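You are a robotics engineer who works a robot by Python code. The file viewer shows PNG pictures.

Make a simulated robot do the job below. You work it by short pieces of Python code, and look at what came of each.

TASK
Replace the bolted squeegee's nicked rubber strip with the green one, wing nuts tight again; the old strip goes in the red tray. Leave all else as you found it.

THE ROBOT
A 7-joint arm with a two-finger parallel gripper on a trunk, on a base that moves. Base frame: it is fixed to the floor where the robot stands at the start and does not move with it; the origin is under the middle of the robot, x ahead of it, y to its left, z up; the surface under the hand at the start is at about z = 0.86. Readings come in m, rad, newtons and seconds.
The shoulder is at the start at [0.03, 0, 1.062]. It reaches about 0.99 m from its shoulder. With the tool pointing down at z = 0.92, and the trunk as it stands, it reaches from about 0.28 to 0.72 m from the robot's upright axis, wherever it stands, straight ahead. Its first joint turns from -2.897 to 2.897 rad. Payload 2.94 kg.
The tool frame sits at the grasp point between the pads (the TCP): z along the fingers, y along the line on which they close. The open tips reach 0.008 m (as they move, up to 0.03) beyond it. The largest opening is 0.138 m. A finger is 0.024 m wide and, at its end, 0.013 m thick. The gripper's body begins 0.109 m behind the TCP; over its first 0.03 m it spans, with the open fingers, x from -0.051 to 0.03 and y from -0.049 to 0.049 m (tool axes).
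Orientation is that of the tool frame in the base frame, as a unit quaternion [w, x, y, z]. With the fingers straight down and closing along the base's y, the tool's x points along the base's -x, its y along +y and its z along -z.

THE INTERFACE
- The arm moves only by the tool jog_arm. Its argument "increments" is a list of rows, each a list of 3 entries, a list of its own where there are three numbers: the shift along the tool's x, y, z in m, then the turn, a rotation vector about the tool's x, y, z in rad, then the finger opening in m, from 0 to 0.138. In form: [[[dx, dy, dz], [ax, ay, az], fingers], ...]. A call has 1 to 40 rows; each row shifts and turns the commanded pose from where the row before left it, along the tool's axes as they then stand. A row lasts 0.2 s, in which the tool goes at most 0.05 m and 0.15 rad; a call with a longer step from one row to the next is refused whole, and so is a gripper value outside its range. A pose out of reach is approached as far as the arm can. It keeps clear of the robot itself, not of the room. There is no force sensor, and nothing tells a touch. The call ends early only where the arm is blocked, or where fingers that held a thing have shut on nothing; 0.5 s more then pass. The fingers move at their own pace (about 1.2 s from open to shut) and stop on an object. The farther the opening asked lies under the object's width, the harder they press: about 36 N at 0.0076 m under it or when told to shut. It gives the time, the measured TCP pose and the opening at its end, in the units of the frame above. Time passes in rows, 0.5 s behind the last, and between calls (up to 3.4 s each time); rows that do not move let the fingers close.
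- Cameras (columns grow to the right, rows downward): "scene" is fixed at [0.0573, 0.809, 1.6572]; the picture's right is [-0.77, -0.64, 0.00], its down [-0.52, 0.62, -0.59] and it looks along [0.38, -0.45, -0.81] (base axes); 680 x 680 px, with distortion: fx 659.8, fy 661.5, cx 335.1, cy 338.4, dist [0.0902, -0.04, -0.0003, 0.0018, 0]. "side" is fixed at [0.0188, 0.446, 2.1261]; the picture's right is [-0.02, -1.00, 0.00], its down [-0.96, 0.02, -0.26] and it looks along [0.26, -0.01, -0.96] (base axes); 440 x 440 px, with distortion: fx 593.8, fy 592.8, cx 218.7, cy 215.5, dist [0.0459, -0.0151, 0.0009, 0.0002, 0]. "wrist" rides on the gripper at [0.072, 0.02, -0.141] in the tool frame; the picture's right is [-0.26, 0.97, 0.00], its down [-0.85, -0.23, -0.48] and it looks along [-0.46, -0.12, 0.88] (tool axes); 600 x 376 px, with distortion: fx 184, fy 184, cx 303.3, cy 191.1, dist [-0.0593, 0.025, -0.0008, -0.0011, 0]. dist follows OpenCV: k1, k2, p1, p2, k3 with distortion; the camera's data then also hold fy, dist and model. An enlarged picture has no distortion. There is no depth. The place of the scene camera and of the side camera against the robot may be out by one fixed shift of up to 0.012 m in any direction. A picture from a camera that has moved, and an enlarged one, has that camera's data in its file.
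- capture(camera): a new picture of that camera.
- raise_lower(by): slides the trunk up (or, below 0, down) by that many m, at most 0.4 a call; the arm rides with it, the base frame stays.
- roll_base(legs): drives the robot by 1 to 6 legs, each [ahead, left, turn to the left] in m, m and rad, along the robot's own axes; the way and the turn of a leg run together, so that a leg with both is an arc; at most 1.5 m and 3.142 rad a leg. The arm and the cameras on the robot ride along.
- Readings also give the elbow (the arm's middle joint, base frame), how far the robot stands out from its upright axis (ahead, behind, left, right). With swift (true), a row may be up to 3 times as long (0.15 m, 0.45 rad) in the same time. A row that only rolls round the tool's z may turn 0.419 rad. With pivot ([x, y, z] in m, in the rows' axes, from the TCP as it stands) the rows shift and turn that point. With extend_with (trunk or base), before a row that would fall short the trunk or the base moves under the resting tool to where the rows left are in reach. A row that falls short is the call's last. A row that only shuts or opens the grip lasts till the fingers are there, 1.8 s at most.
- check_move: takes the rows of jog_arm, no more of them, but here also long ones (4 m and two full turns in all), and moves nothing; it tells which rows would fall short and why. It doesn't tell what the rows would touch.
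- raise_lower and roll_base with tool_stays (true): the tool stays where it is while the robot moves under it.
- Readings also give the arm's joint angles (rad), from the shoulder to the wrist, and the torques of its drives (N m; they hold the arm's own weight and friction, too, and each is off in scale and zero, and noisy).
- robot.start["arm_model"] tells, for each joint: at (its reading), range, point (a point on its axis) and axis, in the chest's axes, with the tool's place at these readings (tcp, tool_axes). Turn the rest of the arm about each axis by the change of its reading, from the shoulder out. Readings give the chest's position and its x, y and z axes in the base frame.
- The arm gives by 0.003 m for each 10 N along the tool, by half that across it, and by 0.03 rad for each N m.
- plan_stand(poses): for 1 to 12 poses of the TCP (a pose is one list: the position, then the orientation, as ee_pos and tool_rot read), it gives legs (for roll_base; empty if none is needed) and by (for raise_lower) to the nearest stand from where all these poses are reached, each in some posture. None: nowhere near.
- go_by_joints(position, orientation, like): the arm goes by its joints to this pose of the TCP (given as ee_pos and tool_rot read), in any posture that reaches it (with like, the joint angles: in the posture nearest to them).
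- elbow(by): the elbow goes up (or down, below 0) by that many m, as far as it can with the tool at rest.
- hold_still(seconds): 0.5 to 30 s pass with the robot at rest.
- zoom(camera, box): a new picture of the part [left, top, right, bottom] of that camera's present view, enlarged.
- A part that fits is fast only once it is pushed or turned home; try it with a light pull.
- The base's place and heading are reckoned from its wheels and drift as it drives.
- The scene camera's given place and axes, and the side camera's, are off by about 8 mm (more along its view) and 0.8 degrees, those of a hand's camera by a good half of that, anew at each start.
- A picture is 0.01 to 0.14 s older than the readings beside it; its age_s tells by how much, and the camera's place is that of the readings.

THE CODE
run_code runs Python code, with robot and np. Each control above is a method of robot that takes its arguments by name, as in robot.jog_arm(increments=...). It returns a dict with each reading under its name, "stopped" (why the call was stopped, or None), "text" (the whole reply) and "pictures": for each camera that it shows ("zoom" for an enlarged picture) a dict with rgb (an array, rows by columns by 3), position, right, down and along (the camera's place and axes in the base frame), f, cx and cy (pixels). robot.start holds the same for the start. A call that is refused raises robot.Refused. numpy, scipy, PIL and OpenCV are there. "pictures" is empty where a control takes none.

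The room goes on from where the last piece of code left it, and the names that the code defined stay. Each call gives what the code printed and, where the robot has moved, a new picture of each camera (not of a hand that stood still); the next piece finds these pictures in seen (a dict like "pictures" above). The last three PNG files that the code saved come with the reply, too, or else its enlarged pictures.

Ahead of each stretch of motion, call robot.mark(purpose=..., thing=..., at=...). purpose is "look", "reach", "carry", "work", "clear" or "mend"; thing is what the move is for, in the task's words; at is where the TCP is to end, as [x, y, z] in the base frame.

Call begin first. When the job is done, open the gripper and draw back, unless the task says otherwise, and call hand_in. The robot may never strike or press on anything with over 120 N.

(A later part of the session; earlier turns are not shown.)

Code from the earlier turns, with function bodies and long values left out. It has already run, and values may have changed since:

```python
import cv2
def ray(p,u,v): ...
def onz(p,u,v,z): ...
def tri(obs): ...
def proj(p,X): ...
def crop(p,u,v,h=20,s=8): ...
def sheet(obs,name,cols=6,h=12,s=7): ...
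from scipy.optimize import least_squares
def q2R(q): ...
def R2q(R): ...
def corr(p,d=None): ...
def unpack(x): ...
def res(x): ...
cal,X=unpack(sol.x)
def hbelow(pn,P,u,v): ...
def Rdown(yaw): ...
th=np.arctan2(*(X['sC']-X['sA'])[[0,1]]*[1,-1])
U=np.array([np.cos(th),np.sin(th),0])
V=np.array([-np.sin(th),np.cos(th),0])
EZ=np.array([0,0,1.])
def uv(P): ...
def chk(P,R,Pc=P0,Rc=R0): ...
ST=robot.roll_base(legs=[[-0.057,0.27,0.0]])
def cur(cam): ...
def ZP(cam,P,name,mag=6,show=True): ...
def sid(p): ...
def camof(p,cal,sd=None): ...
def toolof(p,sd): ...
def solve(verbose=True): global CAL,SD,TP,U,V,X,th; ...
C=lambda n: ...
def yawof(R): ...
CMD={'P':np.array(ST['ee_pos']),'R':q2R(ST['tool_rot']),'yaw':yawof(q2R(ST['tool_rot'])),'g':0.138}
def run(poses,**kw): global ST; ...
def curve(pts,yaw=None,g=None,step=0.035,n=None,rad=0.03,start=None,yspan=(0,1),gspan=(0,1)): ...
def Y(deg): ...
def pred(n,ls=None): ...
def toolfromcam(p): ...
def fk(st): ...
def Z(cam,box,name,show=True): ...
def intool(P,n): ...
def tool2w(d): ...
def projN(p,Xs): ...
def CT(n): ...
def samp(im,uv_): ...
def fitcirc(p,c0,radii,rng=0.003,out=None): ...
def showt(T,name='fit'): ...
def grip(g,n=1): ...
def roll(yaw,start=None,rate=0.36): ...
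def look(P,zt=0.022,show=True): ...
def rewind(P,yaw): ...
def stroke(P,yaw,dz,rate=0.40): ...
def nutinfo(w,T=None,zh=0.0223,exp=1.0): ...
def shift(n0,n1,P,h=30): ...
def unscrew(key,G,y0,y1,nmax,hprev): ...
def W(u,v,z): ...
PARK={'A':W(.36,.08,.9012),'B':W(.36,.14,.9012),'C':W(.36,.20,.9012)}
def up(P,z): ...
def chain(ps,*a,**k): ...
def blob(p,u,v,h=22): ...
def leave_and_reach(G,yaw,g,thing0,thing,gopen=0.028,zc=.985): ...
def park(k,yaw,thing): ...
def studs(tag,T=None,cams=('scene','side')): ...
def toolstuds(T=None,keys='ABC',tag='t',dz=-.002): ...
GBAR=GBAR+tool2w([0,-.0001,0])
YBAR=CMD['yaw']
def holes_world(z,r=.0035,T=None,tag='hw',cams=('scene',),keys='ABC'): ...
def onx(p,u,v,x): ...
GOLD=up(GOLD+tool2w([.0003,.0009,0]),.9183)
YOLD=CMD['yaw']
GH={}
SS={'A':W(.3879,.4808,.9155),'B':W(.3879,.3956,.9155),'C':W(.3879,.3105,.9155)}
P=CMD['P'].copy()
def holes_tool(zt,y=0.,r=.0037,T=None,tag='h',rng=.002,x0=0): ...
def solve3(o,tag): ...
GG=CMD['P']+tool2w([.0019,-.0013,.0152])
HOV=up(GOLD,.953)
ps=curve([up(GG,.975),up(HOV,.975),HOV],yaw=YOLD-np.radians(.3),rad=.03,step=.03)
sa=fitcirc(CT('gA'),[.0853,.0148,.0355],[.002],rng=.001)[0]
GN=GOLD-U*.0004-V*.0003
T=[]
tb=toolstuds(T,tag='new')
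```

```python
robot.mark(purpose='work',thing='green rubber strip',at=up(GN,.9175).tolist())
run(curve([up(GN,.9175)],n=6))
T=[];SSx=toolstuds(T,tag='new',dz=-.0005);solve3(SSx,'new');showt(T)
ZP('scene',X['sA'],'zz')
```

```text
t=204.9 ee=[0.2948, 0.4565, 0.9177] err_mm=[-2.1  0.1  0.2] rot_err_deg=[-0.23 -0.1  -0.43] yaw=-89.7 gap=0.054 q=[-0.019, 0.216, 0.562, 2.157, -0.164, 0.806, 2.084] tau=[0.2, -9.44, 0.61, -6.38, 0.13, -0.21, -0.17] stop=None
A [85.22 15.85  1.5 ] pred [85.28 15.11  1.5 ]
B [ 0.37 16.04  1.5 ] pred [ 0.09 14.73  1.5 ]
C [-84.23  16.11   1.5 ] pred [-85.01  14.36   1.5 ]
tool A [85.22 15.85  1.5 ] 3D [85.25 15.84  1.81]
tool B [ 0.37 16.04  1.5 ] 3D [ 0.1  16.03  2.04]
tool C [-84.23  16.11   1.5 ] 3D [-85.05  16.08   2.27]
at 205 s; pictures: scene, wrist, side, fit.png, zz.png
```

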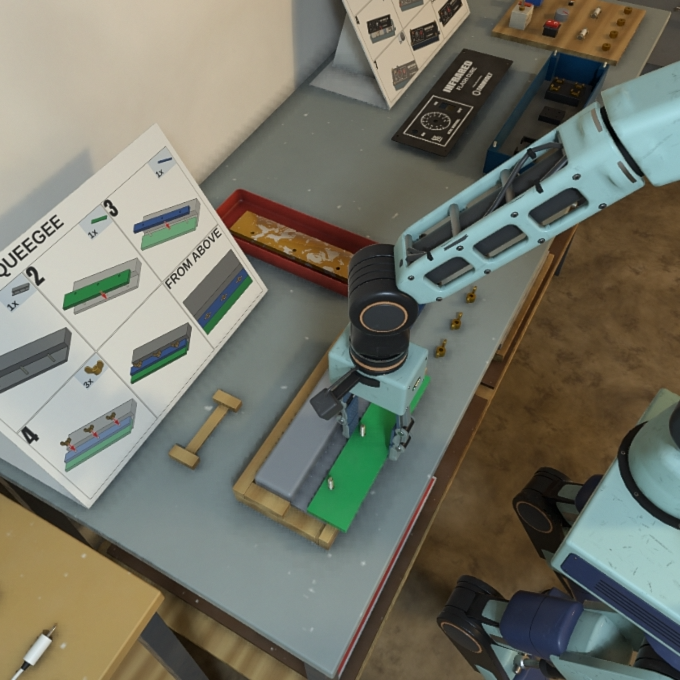

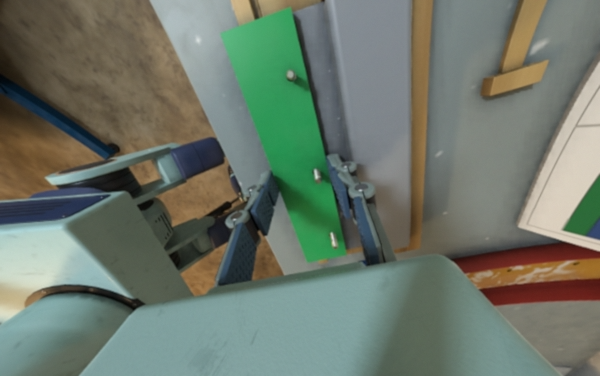

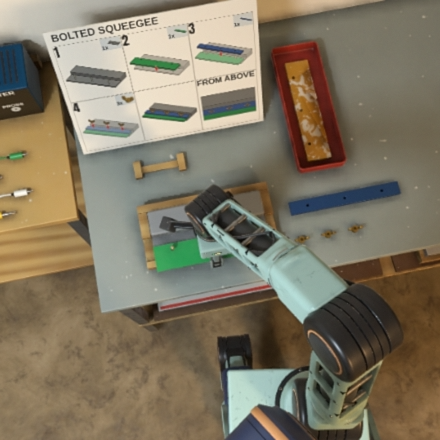

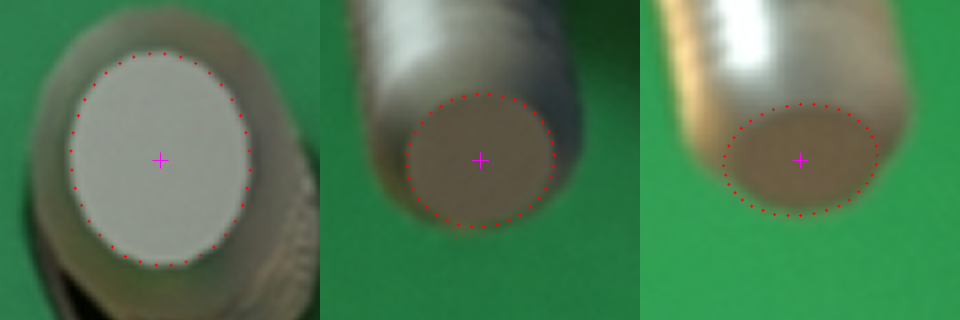

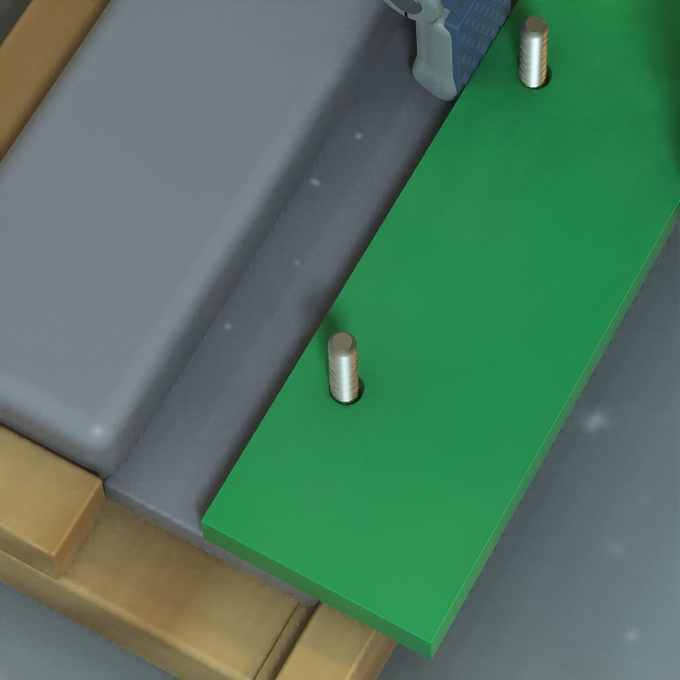

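```python
robot.mark(purpose='clear',thing='green rubber strip',at=(CMD['P']+EZ*.04).tolist())
P=CMD['P'].copy();assert run([(P+EZ*.001,CMD['yaw'],.0),(P+EZ*.001,CMD['yaw'],.062)])
PB=PARK['bar']+EZ*.0018
robot.mark(purpose='reach',thing='blue clamp bar of the squeegee',at=PB.tolist())
ps=curve([up(P,.975),up(PB,.975),PB+EZ*.014],yaw=YBAR,g=.044,rad=.03,gspan=(.2,.8));ps=chain(ps[:-1],[PB],n=3)
run(ps)
T=[];o,P3=holes_tool(.024,r=.0038,T=T,rng=.003);NW=holes_world(.8938,r=.0037,T=T,keys='ABC');showt(T)
ZP('scene',X['sB'],'zz',mag=3)
```

```text
t=205.6 ee=[0.2944, 0.4565, 0.9164] err_mm=[-2.5  0.1 -2.1] rot_err_deg=[-0.16 -0.02 -0.43] yaw=-89.7 gap=0.0616 q=[-0.019, 0.218, 0.562, 2.157, -0.164, 0.806, 2.084] tau=[0.06, -11.79, 0.94, -6.94, -0.03, -0.04, -0.02] stop=None
t=209.9 ee=[0.4084, 0.1621, 0.8888] err_mm=[-4.1 -0.1 -2.5] rot_err_deg=[ 0.02 -0.16 -0.38] yaw=-89.6 gap=0.0451 q=[0.464, 0.414, 0.267, 1.936, -0.145, 0.81, 1.276] tau=[-0.02, -16.31, 0.78, -7.01, -0.03, -0.09, 0.01] stop=None
tool A [85.68  0.82 24.  ] 3D [85.61  0.92 23.12]
tool B [ 0.13  0.71 24.  ] 3D [ 0.46  0.8  23.22]
tool C [-85.32   0.66  24.  ] 3D [-84.69   0.74  23.32]
world hole A scene [ -0.42  -0.42 -21.7 ] 7.8
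world hole B scene [ -0.55  -0.38 -21.7 ] 7.7
world hole C scene [ -0.68  -0.39 -21.7 ] 8.2
at 210 s; pictures: scene, wrist, side, fit.png, zz.png
```

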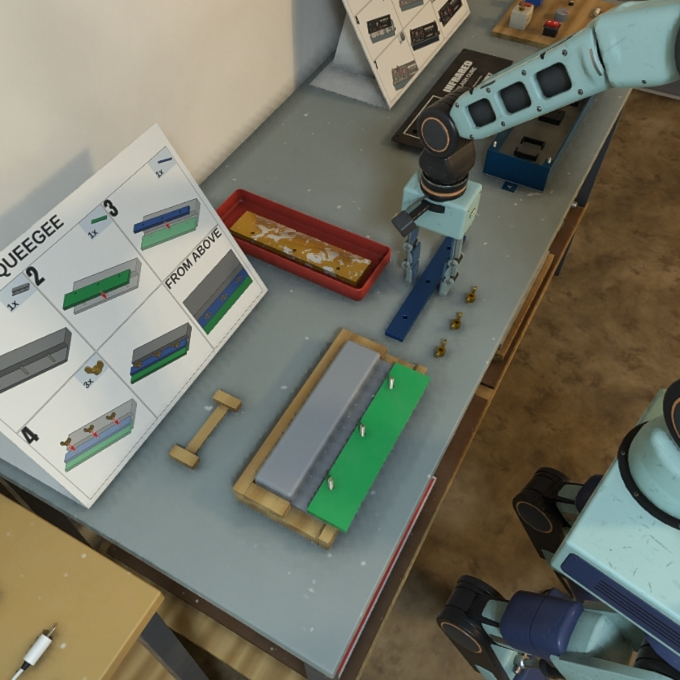

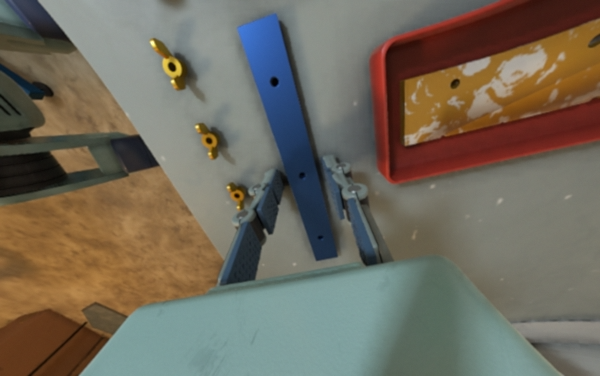

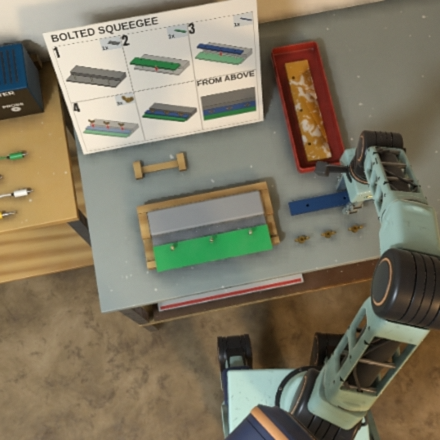

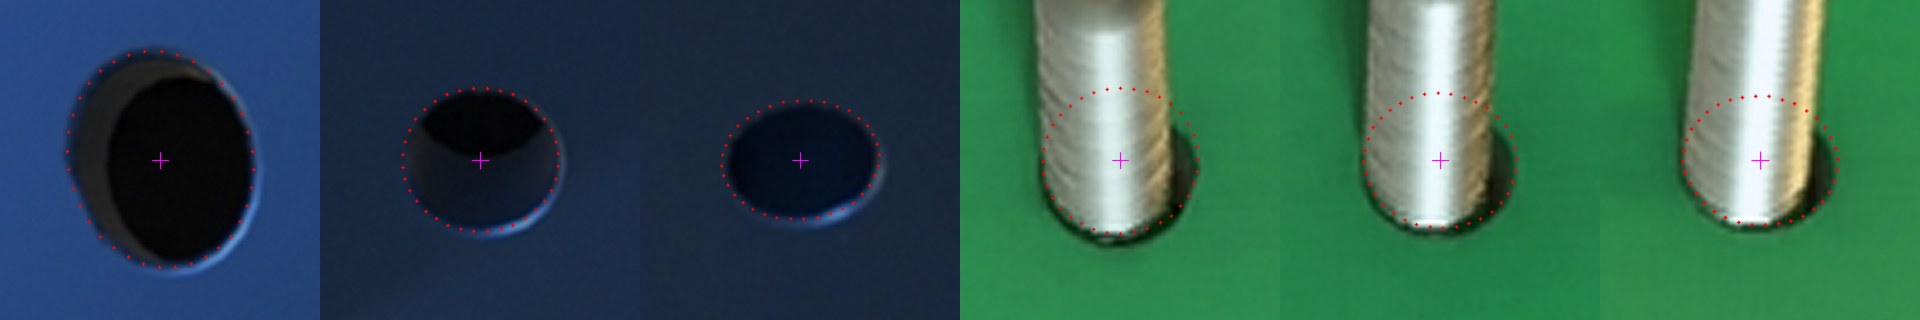

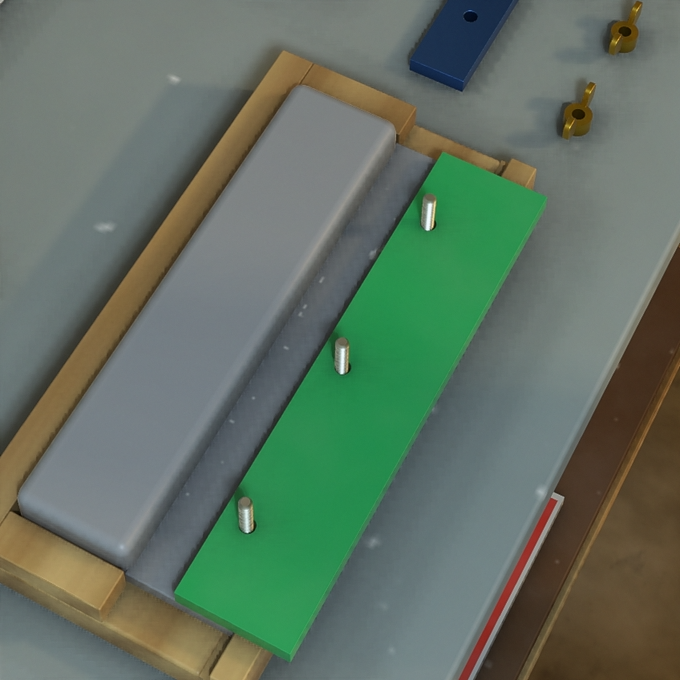

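```python
PB=CMD['P']+tool2w([.0004,.0006,-.0013])
run([(PB,CMD['yaw'],.036),(PB,CMD['yaw'],0.)])
assert abs(ST['finger_gap']-.030)<.002
robot.mark(purpose='carry',thing='blue clamp bar of the squeegee',at=up(GBAR,.927).tolist())
HOV=up(GBAR,.9545)
run(curve([up(PB,.975),up(HOV,.975),HOV],rad=.03,step=.03))
T=[];o,P3=holes_tool(.0245,r=.0038,T=T,tag='g');NW=holes_world(.9283+.0025-(P3['B'][2]-.02276),r=.0038,T=T,keys='AB');showt(T)
print('stud A in tool',fitcirc(CT('gA'),[.085,0,.037],[.002],rng=.0015)[0]*1e3)
```

```text
t=210.6 ee=[0.4092, 0.161, 0.8907] err_mm=[-3.8 -1.7 -1.9] rot_err_deg=[ 0.02 -0.16 -0.38] yaw=-89.6 gap=0.03 q=[0.463, 0.414, 0.267, 1.932, -0.145, 0.813, 1.278] tau=[0.03, -16.53, 0.98, -7.68, 0.05, -0.13, -0.04] stop=None
t=214.6 ee=[0.3088, 0.4584, 0.9531] err_mm=[-2.4 -0.6 -1.4] rot_err_deg=[ 0.02 -0.16 -0.38] yaw=-89.6 gap=0.03 q=[0.028, 0.185, 0.59, 2.073, -0.131, 0.915, 2.03] tau=[-0.08, -12.71, 0.8, -8.15, -0.02, 0.04, 0.01] stop=None
tool A [85.56  0.21 24.5 ] 3D [85.53  0.25 24.16]
tool B [ 0.21  0.14 24.5 ] 3D [ 0.38  0.19 24.09]
tool C [-85.21   0.01  24.5 ] 3D [-84.77   0.07  24.02]
world hole A scene [-1.3  -0.77 13.97] 7.0
world hole B scene [-1.35 -0.61 13.97] 6.3
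stud A in tool [85.32  0.58 37.  ]
at 215 s; pictures: scene, wrist, side, fit.png
```

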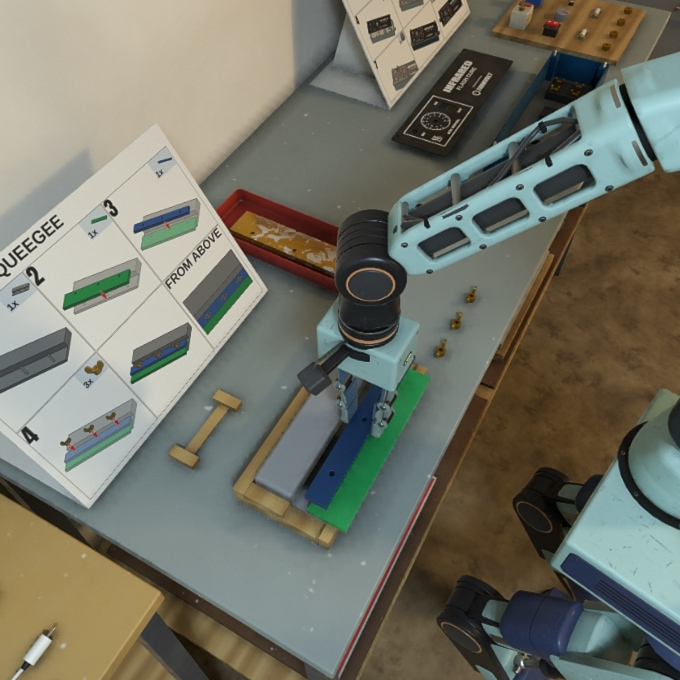

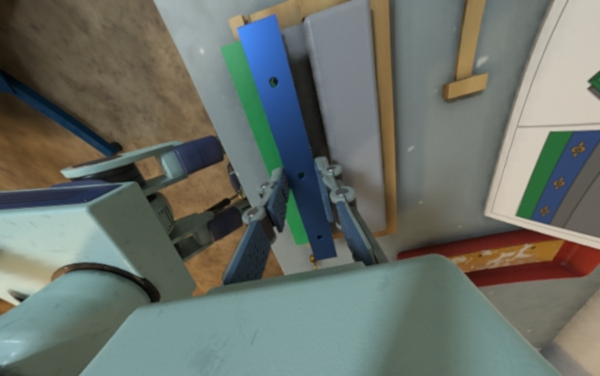

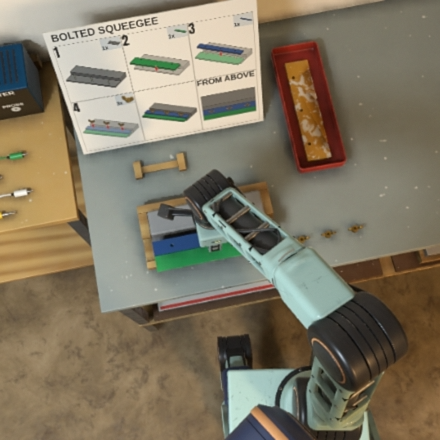

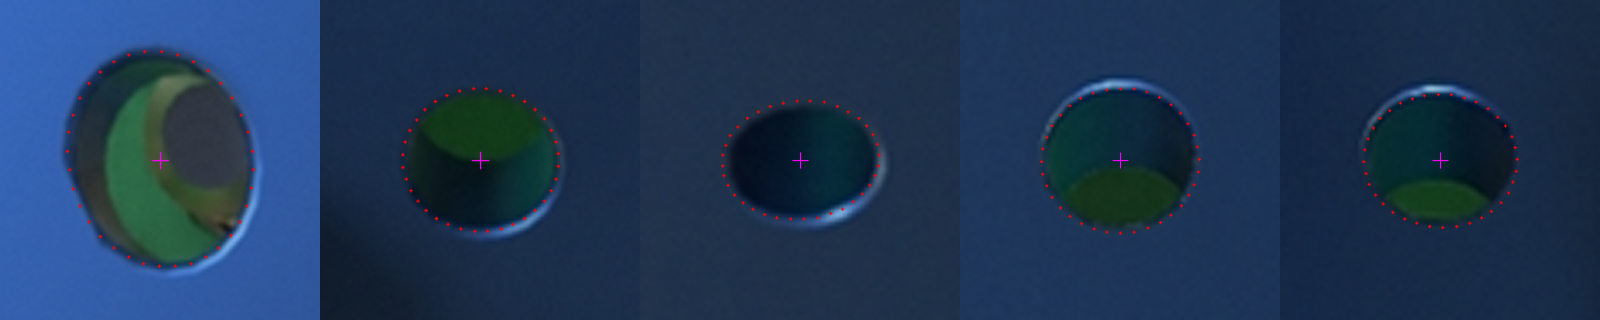

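```python
GN=GBAR+U*.0008+V*.0007
run([(up(GN,.9535),CMD['yaw'],0.)]+curve([up(GN,.9375)],n=6,start=(up(GN,.9535),CMD['yaw'],0.)))
T=[];tb=toolstuds(T,tag='new');S3=solve3(tb,'new');showt(T)
w,z=look(X['sB'])
```

```text
t=216.2 ee=[0.3105, 0.4596, 0.9362] err_mm=[-1.3 -0.2 -1.3] rot_err_deg=[ 0.02 -0.16 -0.38] yaw=-89.6 gap=0.03 q=[0.01, 0.22, 0.579, 2.093, -0.159, 0.869, 2.056] tau=[0.01, -12.53, 0.94, -7.86, 0.0, -0.08, -0.02] stop=None
A [86.29  0.4  20.  ] pred [84.66  0.07 20.  ]
B [ 0.77  0.25 20.  ] pred [-0.54 -0.57 20.  ]
C [-84.71  -0.    20.  ] pred [-85.64  -1.21  20.  ]
tool A [86.29  0.4  20.  ] 3D [86.23  0.49 19.25]
tool B [ 0.77  0.25 20.  ] 3D [ 1.08  0.34 19.29]
tool C [-84.71  -0.    20.  ] 3D [-84.07   0.08  19.33]
at 216 s; pictures: scene, wrist, side, fit.png, w65.png, z65.png
```

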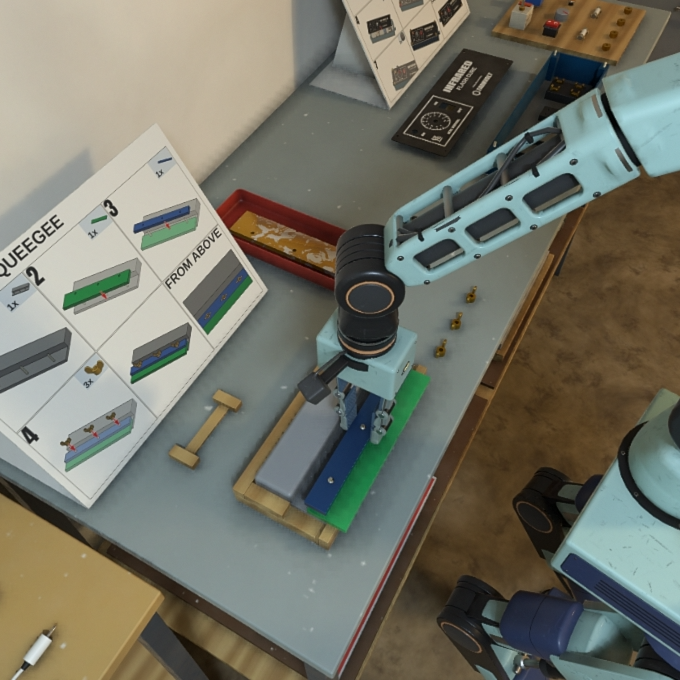

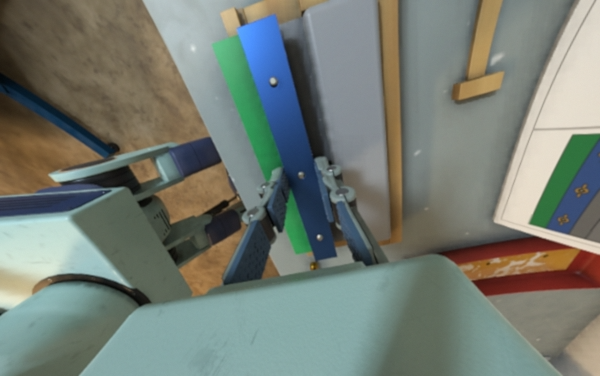

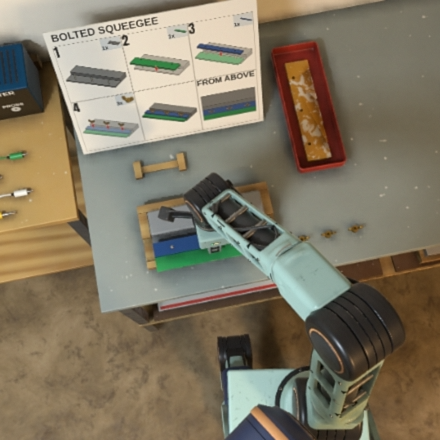

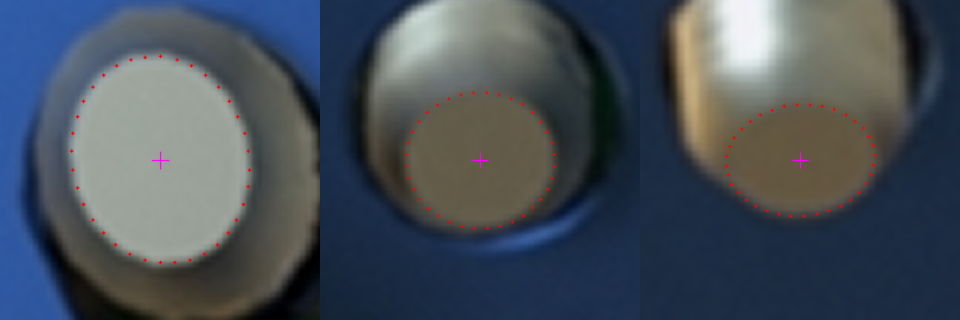

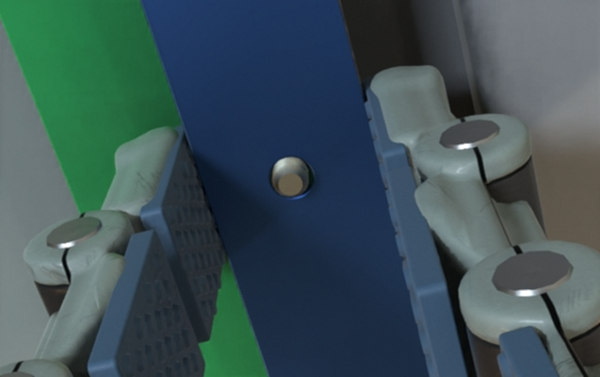

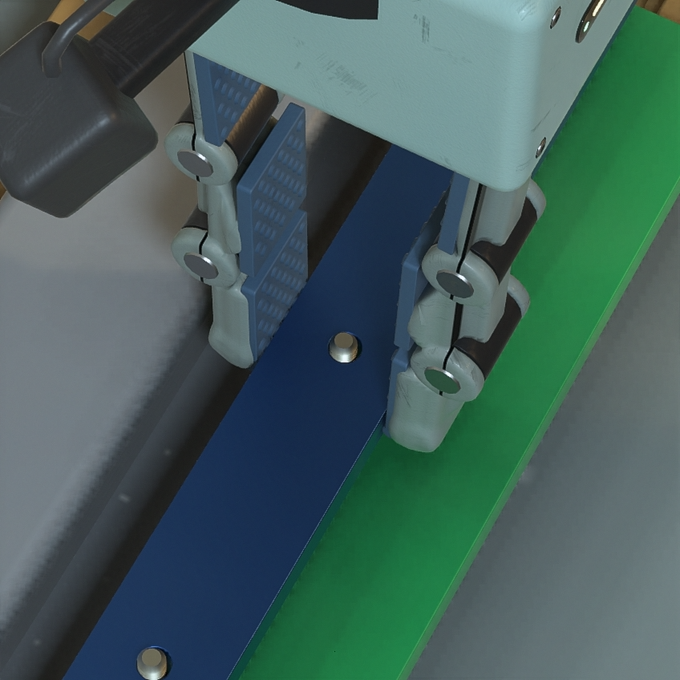

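```python
GN=GN+V*.0005
robot.mark(purpose='work',thing='blue clamp bar of the squeegee',at=up(GN,.9275).tolist())
run(curve([up(GN,.9275)],n=4))
T=[];tb=toolstuds(T,tag='new',dz=-.001);S3=solve3(tb,'new')
ZP('scene',X['sA'],'zz')
NP={}
for k in 'ABC':
    ob=[]
    for cam in ('scene','side'):
        g=up(PARK[k]-[.003,0,0],.8668);ZP(cam,g,'n'+k+cam,show=False);c,s=fitcirc(C('n'+k+cam),g,[.007,.0033],out=T if cam=='scene' else None);ob.append(c)
    NP[k]=ob[0];print(k,ob,(ob[0]-PARK[k])*1e3)
showt(T)
```

```text
t=217.3 ee=[0.3095, 0.4598, 0.9282] err_mm=[-2.2 -0.5  0.7] rot_err_deg=[ 0.02 -0.16 -0.38] yaw=-89.6 gap=0.03 q=[0.002, 0.236, 0.574, 2.101, -0.171, 0.848, 2.068] tau=[-1.37, -11.11, 1.63, -6.48, 0.33, -0.21, 0.19] stop=None
A [85.41  0.81 11.  ] pred [84.16  0.07 11.  ]
B [ 0.63  0.6  11.  ] pred [-1.04 -0.58 11.  ]
C [-84.39   0.41  11.  ] pred [-86.14  -1.22  11.  ]
tool A [85.41  0.81 11.  ] 3D [85.48  0.7  11.88]
tool B [ 0.63  0.6  11.  ] 3D [ 0.33  0.52 11.66]
tool C [-84.39   0.41  11.  ] 3D [-84.82   0.36  11.43]
A [array([0.3375, 0.143 , 0.8668]), array([0.3379, 0.1426, 0.8668])] [ -2.1     -0.73   -21.1317]
B [array([0.326 , 0.2025, 0.8668]), array([0.3263, 0.2022, 0.8668])] [ -2.76    -0.21   -21.1317]
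C [array([0.315 , 0.2613, 0.8668]), array([0.3153, 0.2608, 0.8668])] [ -2.98    -0.47   -21.1317]
at 217 s; pictures: scene, wrist, side, zz.png, fit.png
```

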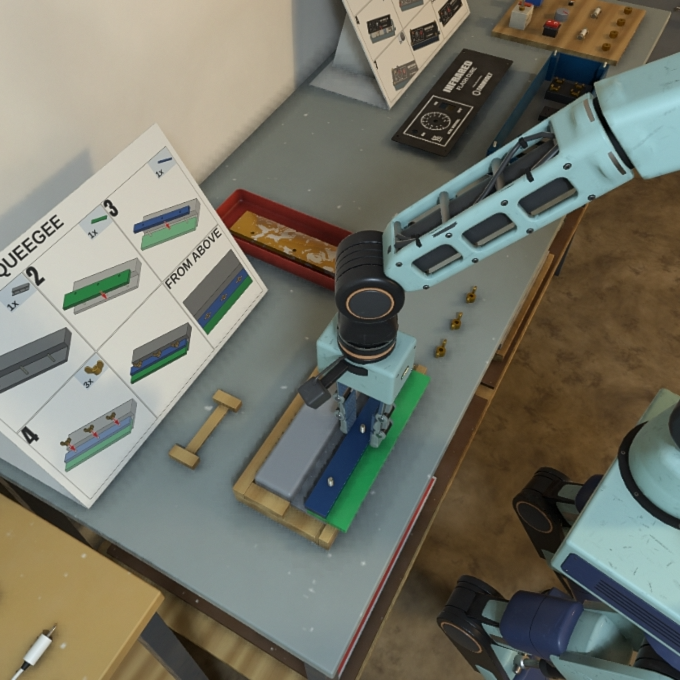

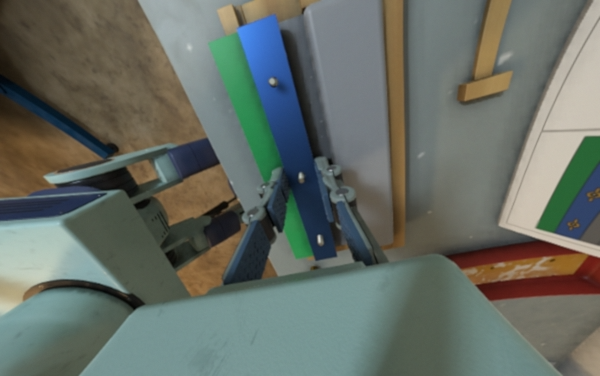

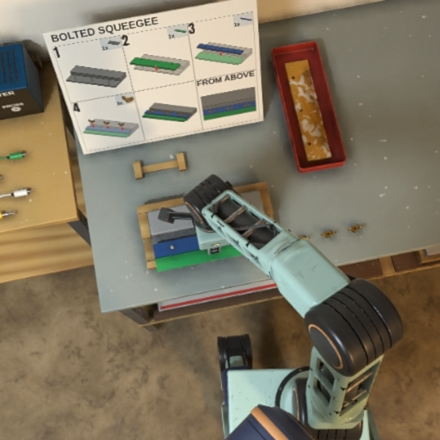

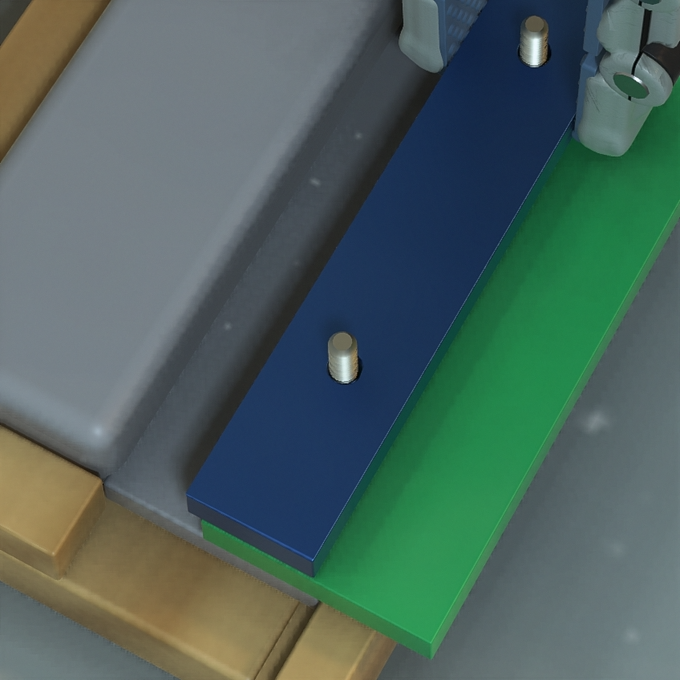

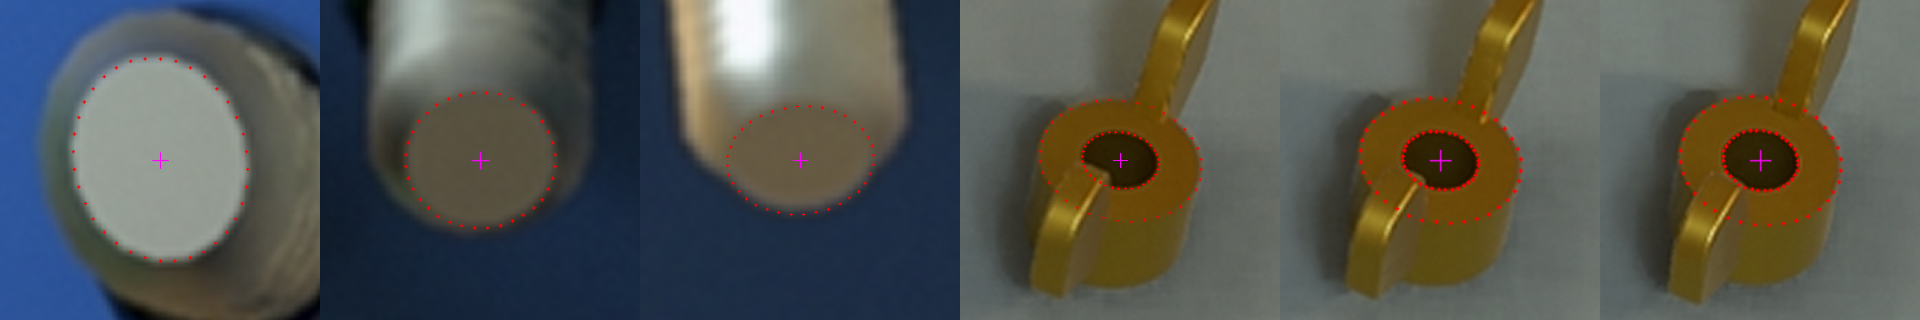

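```python
WP=np.array([(6,2),(6,9),(10.5,17),(12,18),(15,18),(16.3,16),(16.3,11),(14,7.5)])*1e-3
def wingang(p,c,upz,a0=0,rng=40,T=None):
    """angle of the wings (deg, about the frame's z) for hub top centre c; upz=+1 world, -1 tool frame"""
    hsv=cv2.cvtColor(p['rgb'],cv2.COLOR_RGB2HSV).astype(int);M=(hsv[...,0]>10)&(hsv[...,0]<38)&(hsv[...,1]>120)
    Wt=np.where(M,1.,-1.);best=[]
    def ren(a):
        e=np.array([np.cos(a),np.sin(a),0]);n=np.array([-np.sin(a),np.cos(a),0]);m=np.zeros(M.shape,np.uint8)
        for s in (1,-1):
            P=np.array([c+s*e*r+EZ*upz*(z-.009)+n*t for r,z in WP[1:6] for t in (-.00135,.00135)])
            cv2.fillConvexPoly(m,cv2.convexHull(np.round(projN(p,P)*16).astype(np.int32)),255,cv2.LINE_AA,4)
        return m
    for a in np.arange(a0-rng,a0+rng,.5): best.append(((ren(np.radians(a))/255*Wt).sum(),a))
    b=np.array(best);k=b[:,0]>b[:,0].max()*.85;a=float((b[k,1]*b[k,0]).sum()/b[k,0].sum()) if b[:,0].max()>0 else np.nan
    if T is not None and np.isfinite(a):
        im=p['rgb'].copy();cs,_=cv2.findContours((ren(np.radians(a))>127).astype(np.uint8),0,1);cv2.drawContours(im,cs,-1,(255,0,0),1)
        u,v=projN(p,c);T.append(cv2.resize(crop({'rgb':im},u,v,115,2),(320,320)))
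    return a
for w in ('w14','w21','w22','w26','w36','w37','w47','w48','w56'):
    c,_=fitcirc(CT(w),[0,0,.0213],[.007,.0033]);print(w,round(wingang(CT(w),c,-1),1))
def pickpose(k): return up(NP[k]+np.array([.0029,.0005,0]),.8918)
P=CMD['P'].copy();robot.mark(purpose='clear',thing='blue clamp bar of the squeegee',at=(P+EZ*.03).tolist())
run([(P+EZ*.0015,CMD['yaw'],0.),(P+EZ*.0015,CMD['yaw'],.037)])
def reach(G,yaw,g,thing,zc=.98):
    robot.mark(purpose='reach',thing=thing,at=G.tolist())
    ps=curve([up(CMD['P'],zc),up(G,zc),G+EZ*.016],yaw=yaw,g=g,rad=.035,yspan=(0.1,.9),gspan=(.15,.8))
    return run(chain(ps[:-1],[G],n=3))
reach(pickpose('B'),Y(-90),.030,'middle wing nut')
T=[];w,z=look(NP['B']);o={}
for k in 'ABC':
    g=CMD['R'].T@(NP[k]-NP['B'])+[0,0,.0235];ZP('wrist',NP[k],'k'+k,show=False);o[k]=fitcirc(CT('k'+k),g,[.007,.0033],out=T)[0];print(k,o[k]*1e3,g*1e3)
s=np.linalg.norm(NP['A']-NP['C'])/np.linalg.norm(o['A']-o['C']);cam=CT(w)['position'];hb=cam+(o['B']-cam)*s;print('hub B',hb*1e3,wingang(CT(w),hb,-1,T=T));showt(T)
```

```text
w14 0.5
w21 0.2
w22 0.7
w26 0.5
w36 0.0
w37 0.5
w47 -0.3
w48 -0.5
w56 0.5
t=218.0 ee=[0.3107, 0.4604, 0.9287] err_mm=[-1.   0.1 -0.3] rot_err_deg=[-0.07 -0.09 -0.38] yaw=-89.6 gap=0.0368 q=[0.0, 0.237, 0.574, 2.098, -0.171, 0.85, 2.07] tau=[0.0, -12.58, 1.03, -7.26, -0.04, -0.09, -0.02] stop=None
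t=221.6 ee=[0.3247, 0.2021, 0.889] err_mm=[-4.2 -0.9 -2.8] rot_err_deg=[ 0.15  0.18 -0.34] yaw=-90.0 gap=0.0307 q=[0.387, 0.211, 0.222, 2.236, -0.07, 0.703, 1.283] tau=[-0.17, -12.64, 0.11, -6.55, -0.02, -0.03, 0.01] stop=None
A [-61.0407   2.3152  23.5   ] [-60.6307   0.5552  23.5   ]
B [-0.    1.52 23.5 ] [ 0.   0.  23.5]
C [59.954   0.9566 23.5   ] [59.784  -0.2634 23.5   ]
hub B [ 0.3491  1.613  22.679 ] 2.2461968027917742
at 222 s; pictures: scene, wrist, side, w66.png, z66.png, fit.png
```

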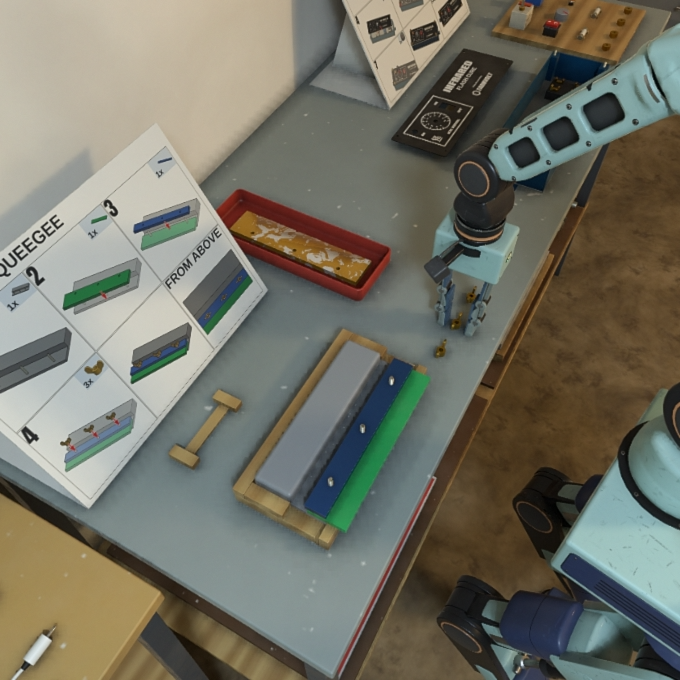

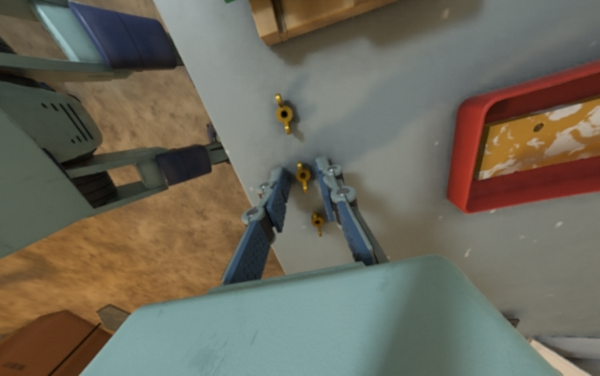

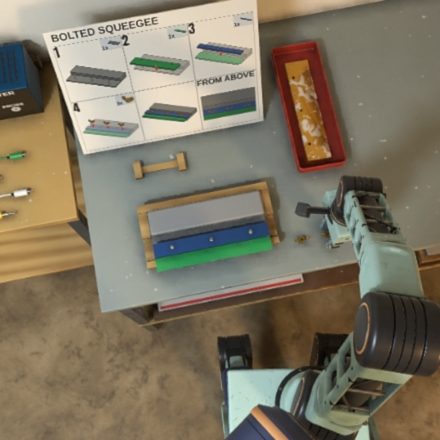

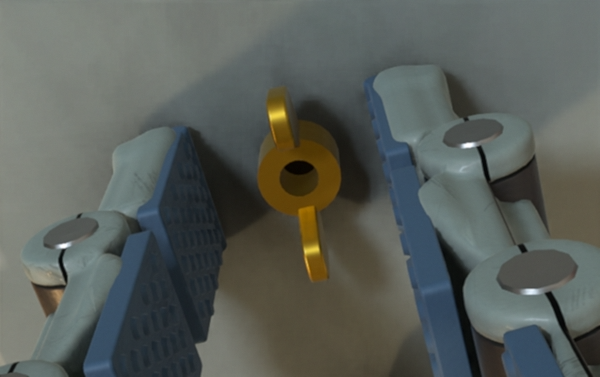

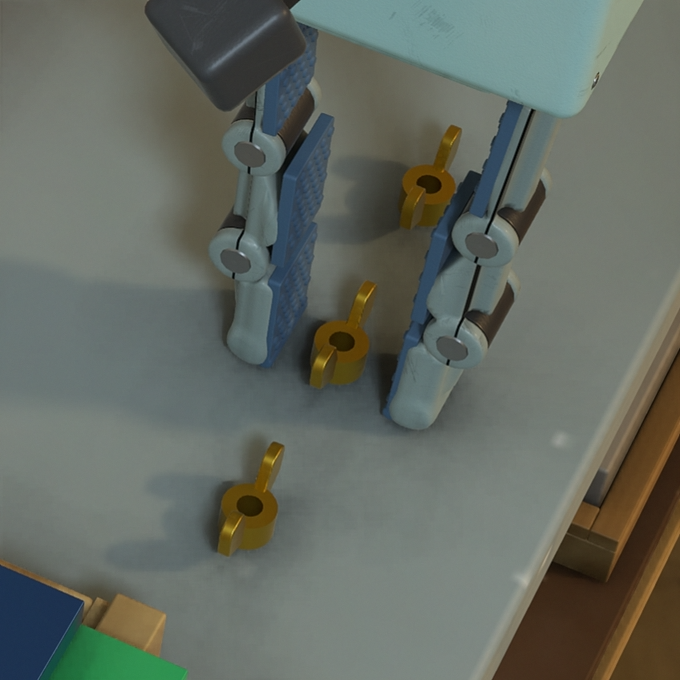

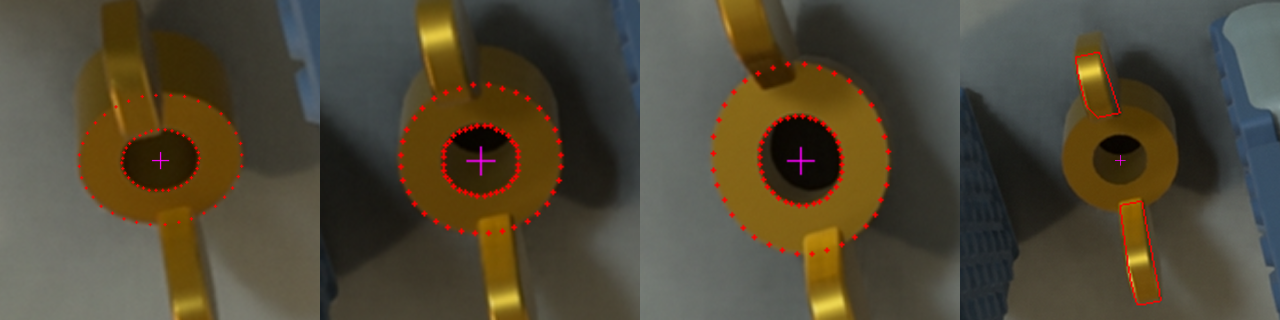

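```python
ZH=.0236
def take(hb,H,thing,yaw=-90):
    G=CMD['P']+tool2w([hb[0]-.0001,hb[1]-.0002,hb[2]-ZH])
    assert run([(G,CMD['yaw'],.024),(G,CMD['yaw'],0.)])
    assert abs(ST['finger_gap']-.014)<.001
    robot.mark(purpose='carry',thing=thing,at=up(H,.942).tolist())
    assert run(curve([up(G,.985),up(H,.985),H],yaw=Y(yaw),rad=.03,step=.032))
    return G
HB=up(GN+V*.0003+U*.0006,.9555)
PKB=take(hb,HB,'middle wing nut')
def align(k,feat,T):
    """feat: {key:'stud'|'hub'} for the two other studs; returns hub and target stud top in the tool frame"""
    w,z=look(X['s'+k]+EZ*.01)
    hub=fitcirc(CT(w),[0,0,ZH],[.007,.0033],out=T)[0];cam=CT(w)['position'];o={}
    zs=CMD['P'][2]-.9155-.0033
    for j,f in feat.items():
        dz=.003 if f=='hub' else 0
        ZP('wrist',SS[j],'al'+j,show=False);g=CMD['R'].T@(SS[j]-SS[k])+[0,0,zs+dz]
        o[j]=(fitcirc(CT('al'+j),g,[.007,.0033] if f=='hub' else [.002],rng=.003 if f=='hub' else .0022,out=T)[0],dz)
    a,b=feat
    at=lambda j,z: cam+(o[j][0]-cam)*(z+o[j][1]-cam[2])/(o[j][0][2]-cam[2])-[0,0,o[j][1]]
    z_=least_squares(lambda z:[np.linalg.norm(at(a,z[0])-at(b,z[0]))-np.linalg.norm(SS[a]-SS[b])],[zs],x_scale=.001,gtol=1e-14).x[0]
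    t=(SS[k]-SS[a])@V/((SS[b]-SS[a])@V);st=at(a,z_)+t*(at(b,z_)-at(a,z_))
    wz=.9155+z_-ZH;cw=fitcirc(C(z),up(SS[k],wz),[.007,.0033],out=T)[0]
    print('hub',(hub*1e3).round(2),'stud',(st*1e3).round(2),'zs guess',zs,'wing',round(wingang(CT(w),hub,-1),1),'| scene: hub-stud (u,v)',(uv(cw-SS[k])*1e3).round(2))
    return hub,st
T=[];hub,st=align('B',{'A':'stud','C':'stud'},T);showt(T)
```

```text
t=222.5 ee=[0.326, 0.2042, 0.8912] err_mm=[-4.3  0.7 -1.5] rot_err_deg=[ 0.07  0.09 -0.34] yaw=-90.0 gap=0.014 q=[0.386, 0.209, 0.222, 2.232, -0.07, 0.707, 1.285] tau=[0.23, -12.3, 0.27, -6.75, 0.01, 0.0, -0.01] stop=None
t=226.2 ee=[0.3104, 0.4606, 0.954] err_mm=[-1.9 -0.1 -1.5] rot_err_deg=[ 0.15  0.18 -0.43] yaw=-90.0 gap=0.014 q=[0.042, 0.192, 0.611, 2.065, -0.136, 0.925, 2.044] tau=[-0.26, -11.56, 0.7, -7.64, -0.09, -0.11, 0.02] stop=None
hub [-0.02  0.34 23.6 ] stud [-0.61  0.18 37.69] zs guess 0.03670000000000004 wing 2.2 | scene: hub-stud (u,v) [ 0.1   0.36 14.09]
at 226 s; pictures: scene, wrist, side, w67.png, z67.png, fit.png
```

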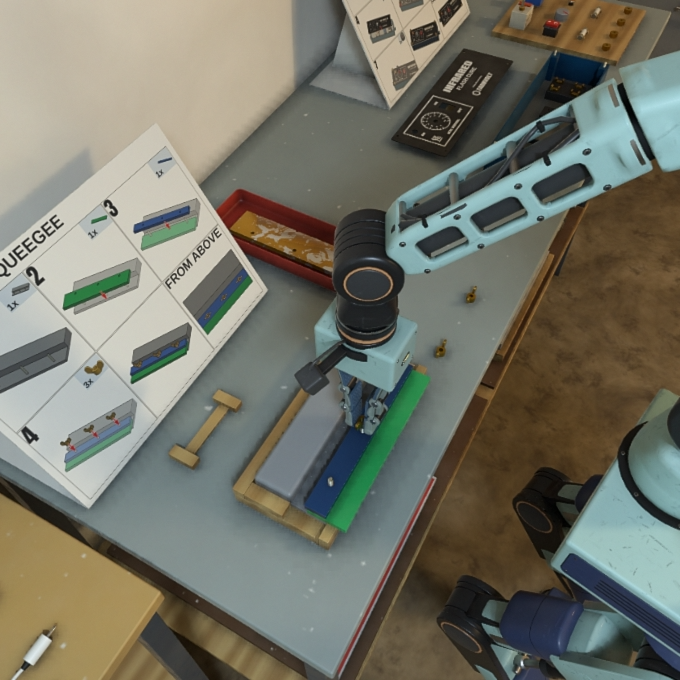

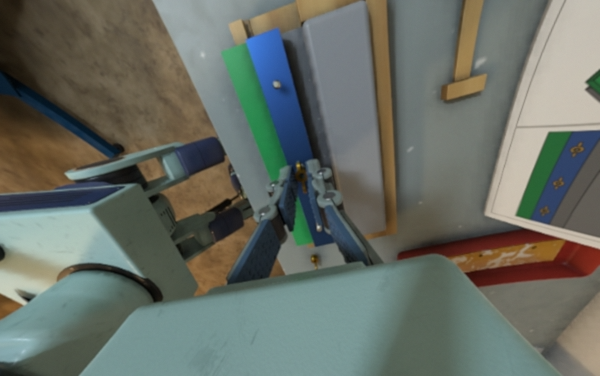

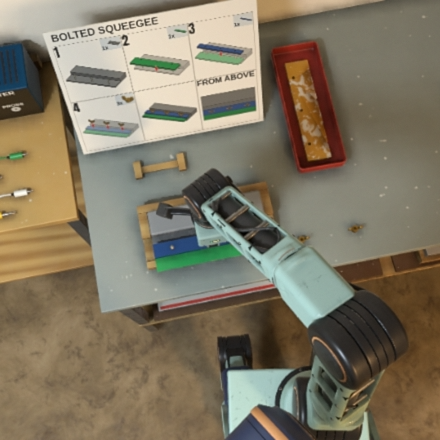

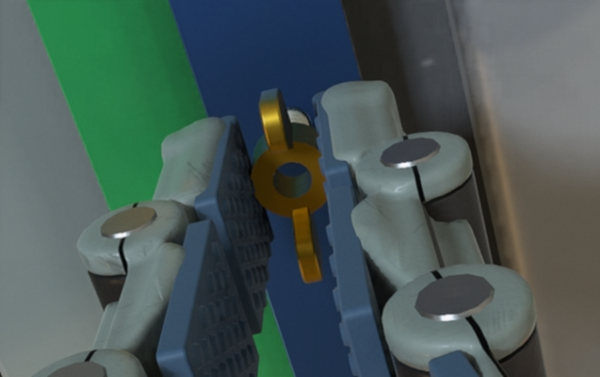

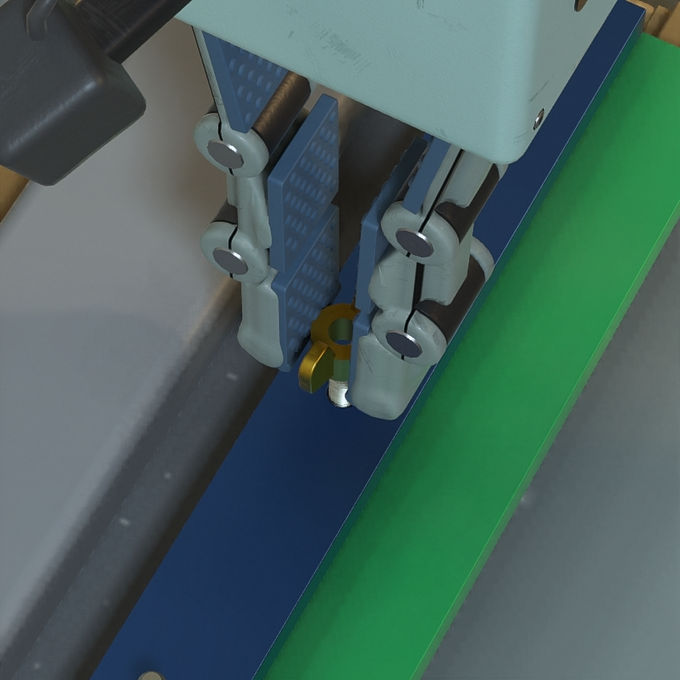

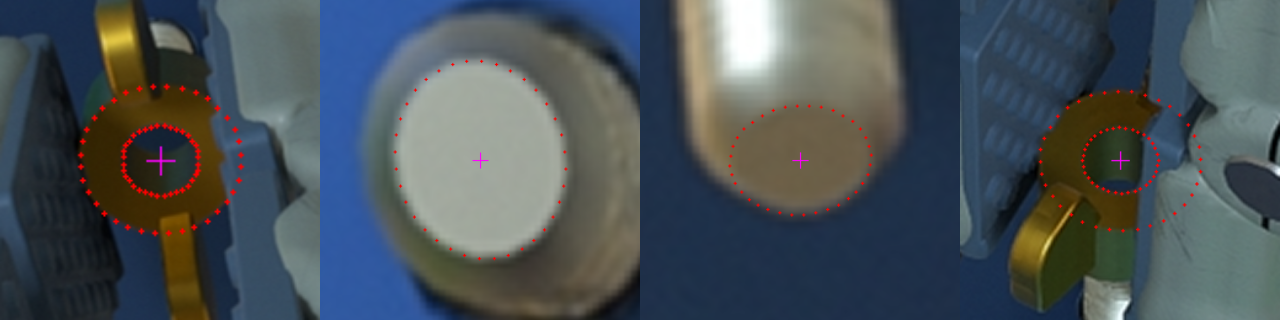

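```python
def seat(hub,st,thing,press=.0013):
    G=CMD['P']+tool2w([(st[0]-hub[0])*.8,(st[1]-hub[1])*.8,st[2]-(ZH+.001)])
    robot.mark(purpose='work',thing=thing,at=(G-EZ*.004).tolist())
    p0=(up(G,CMD['P'][2]-.002),CMD['yaw'],0.)
    assert run([p0]+curve([G-EZ*press],n=5,start=p0))
    return G
def info(k,T=None,show=False):
    w,z=look(X['s'+k],show=show);c,h=nutinfo(w,T,zh=ZH);a=wingang(CT(w),c,-1);print('   wing in hand',round(a,1),'-> wing yaw',round(np.degrees(CMD['yaw']-th)-a,1));return c,h,a
G=seat(hub,st,'middle wing nut')
T=[];c,h,a=info('B',T)
if h>-2.5:
    run(roll(Y(-146),rate=.3));c,h,a=info('B',T,True)
showt(T)
```

```text
t=227.5 ee=[0.3101, 0.4601, 0.941] err_mm=[-2.1 -0.1 -0.1] rot_err_deg=[ 0.15  0.18 -0.34] yaw=-90.0 gap=0.014 q=[0.031, 0.216, 0.604, 2.08, -0.155, 0.888, 2.061] tau=[-0.29, -9.89, 0.34, -7.1, -0.2, -0.25, 0.06] stop=None
w68 hub [-0.02  0.32 23.6 ] stud proud mm -0.9 scores 6.0 7.1 ee [0.3094 0.4594 0.9423]
   wing in hand 2.3 -> wing yaw -92.3
t=228.9 ee=[0.3101, 0.4601, 0.9409] err_mm=[-2.1 -0.1 -0.2] rot_err_deg=[ 0.11  0.04 -0.46] yaw=-146.0 gap=0.014 q=[-0.117, 0.199, 0.438, 2.082, -0.106, 0.883, 2.997] tau=[-0.73, -11.8, 0.6, -7.79, 0.14, -0.68, 0.05] stop=None
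w69 hub [ 0.02  0.34 23.6 ] stud proud mm -0.55 scores 5.9 6.9 ee [0.3104 0.4598 0.9408]
   wing in hand 2.5 -> wing yaw -148.5
at 229 s; pictures: scene, wrist, side, w69.png, z69.png, fit.png
```

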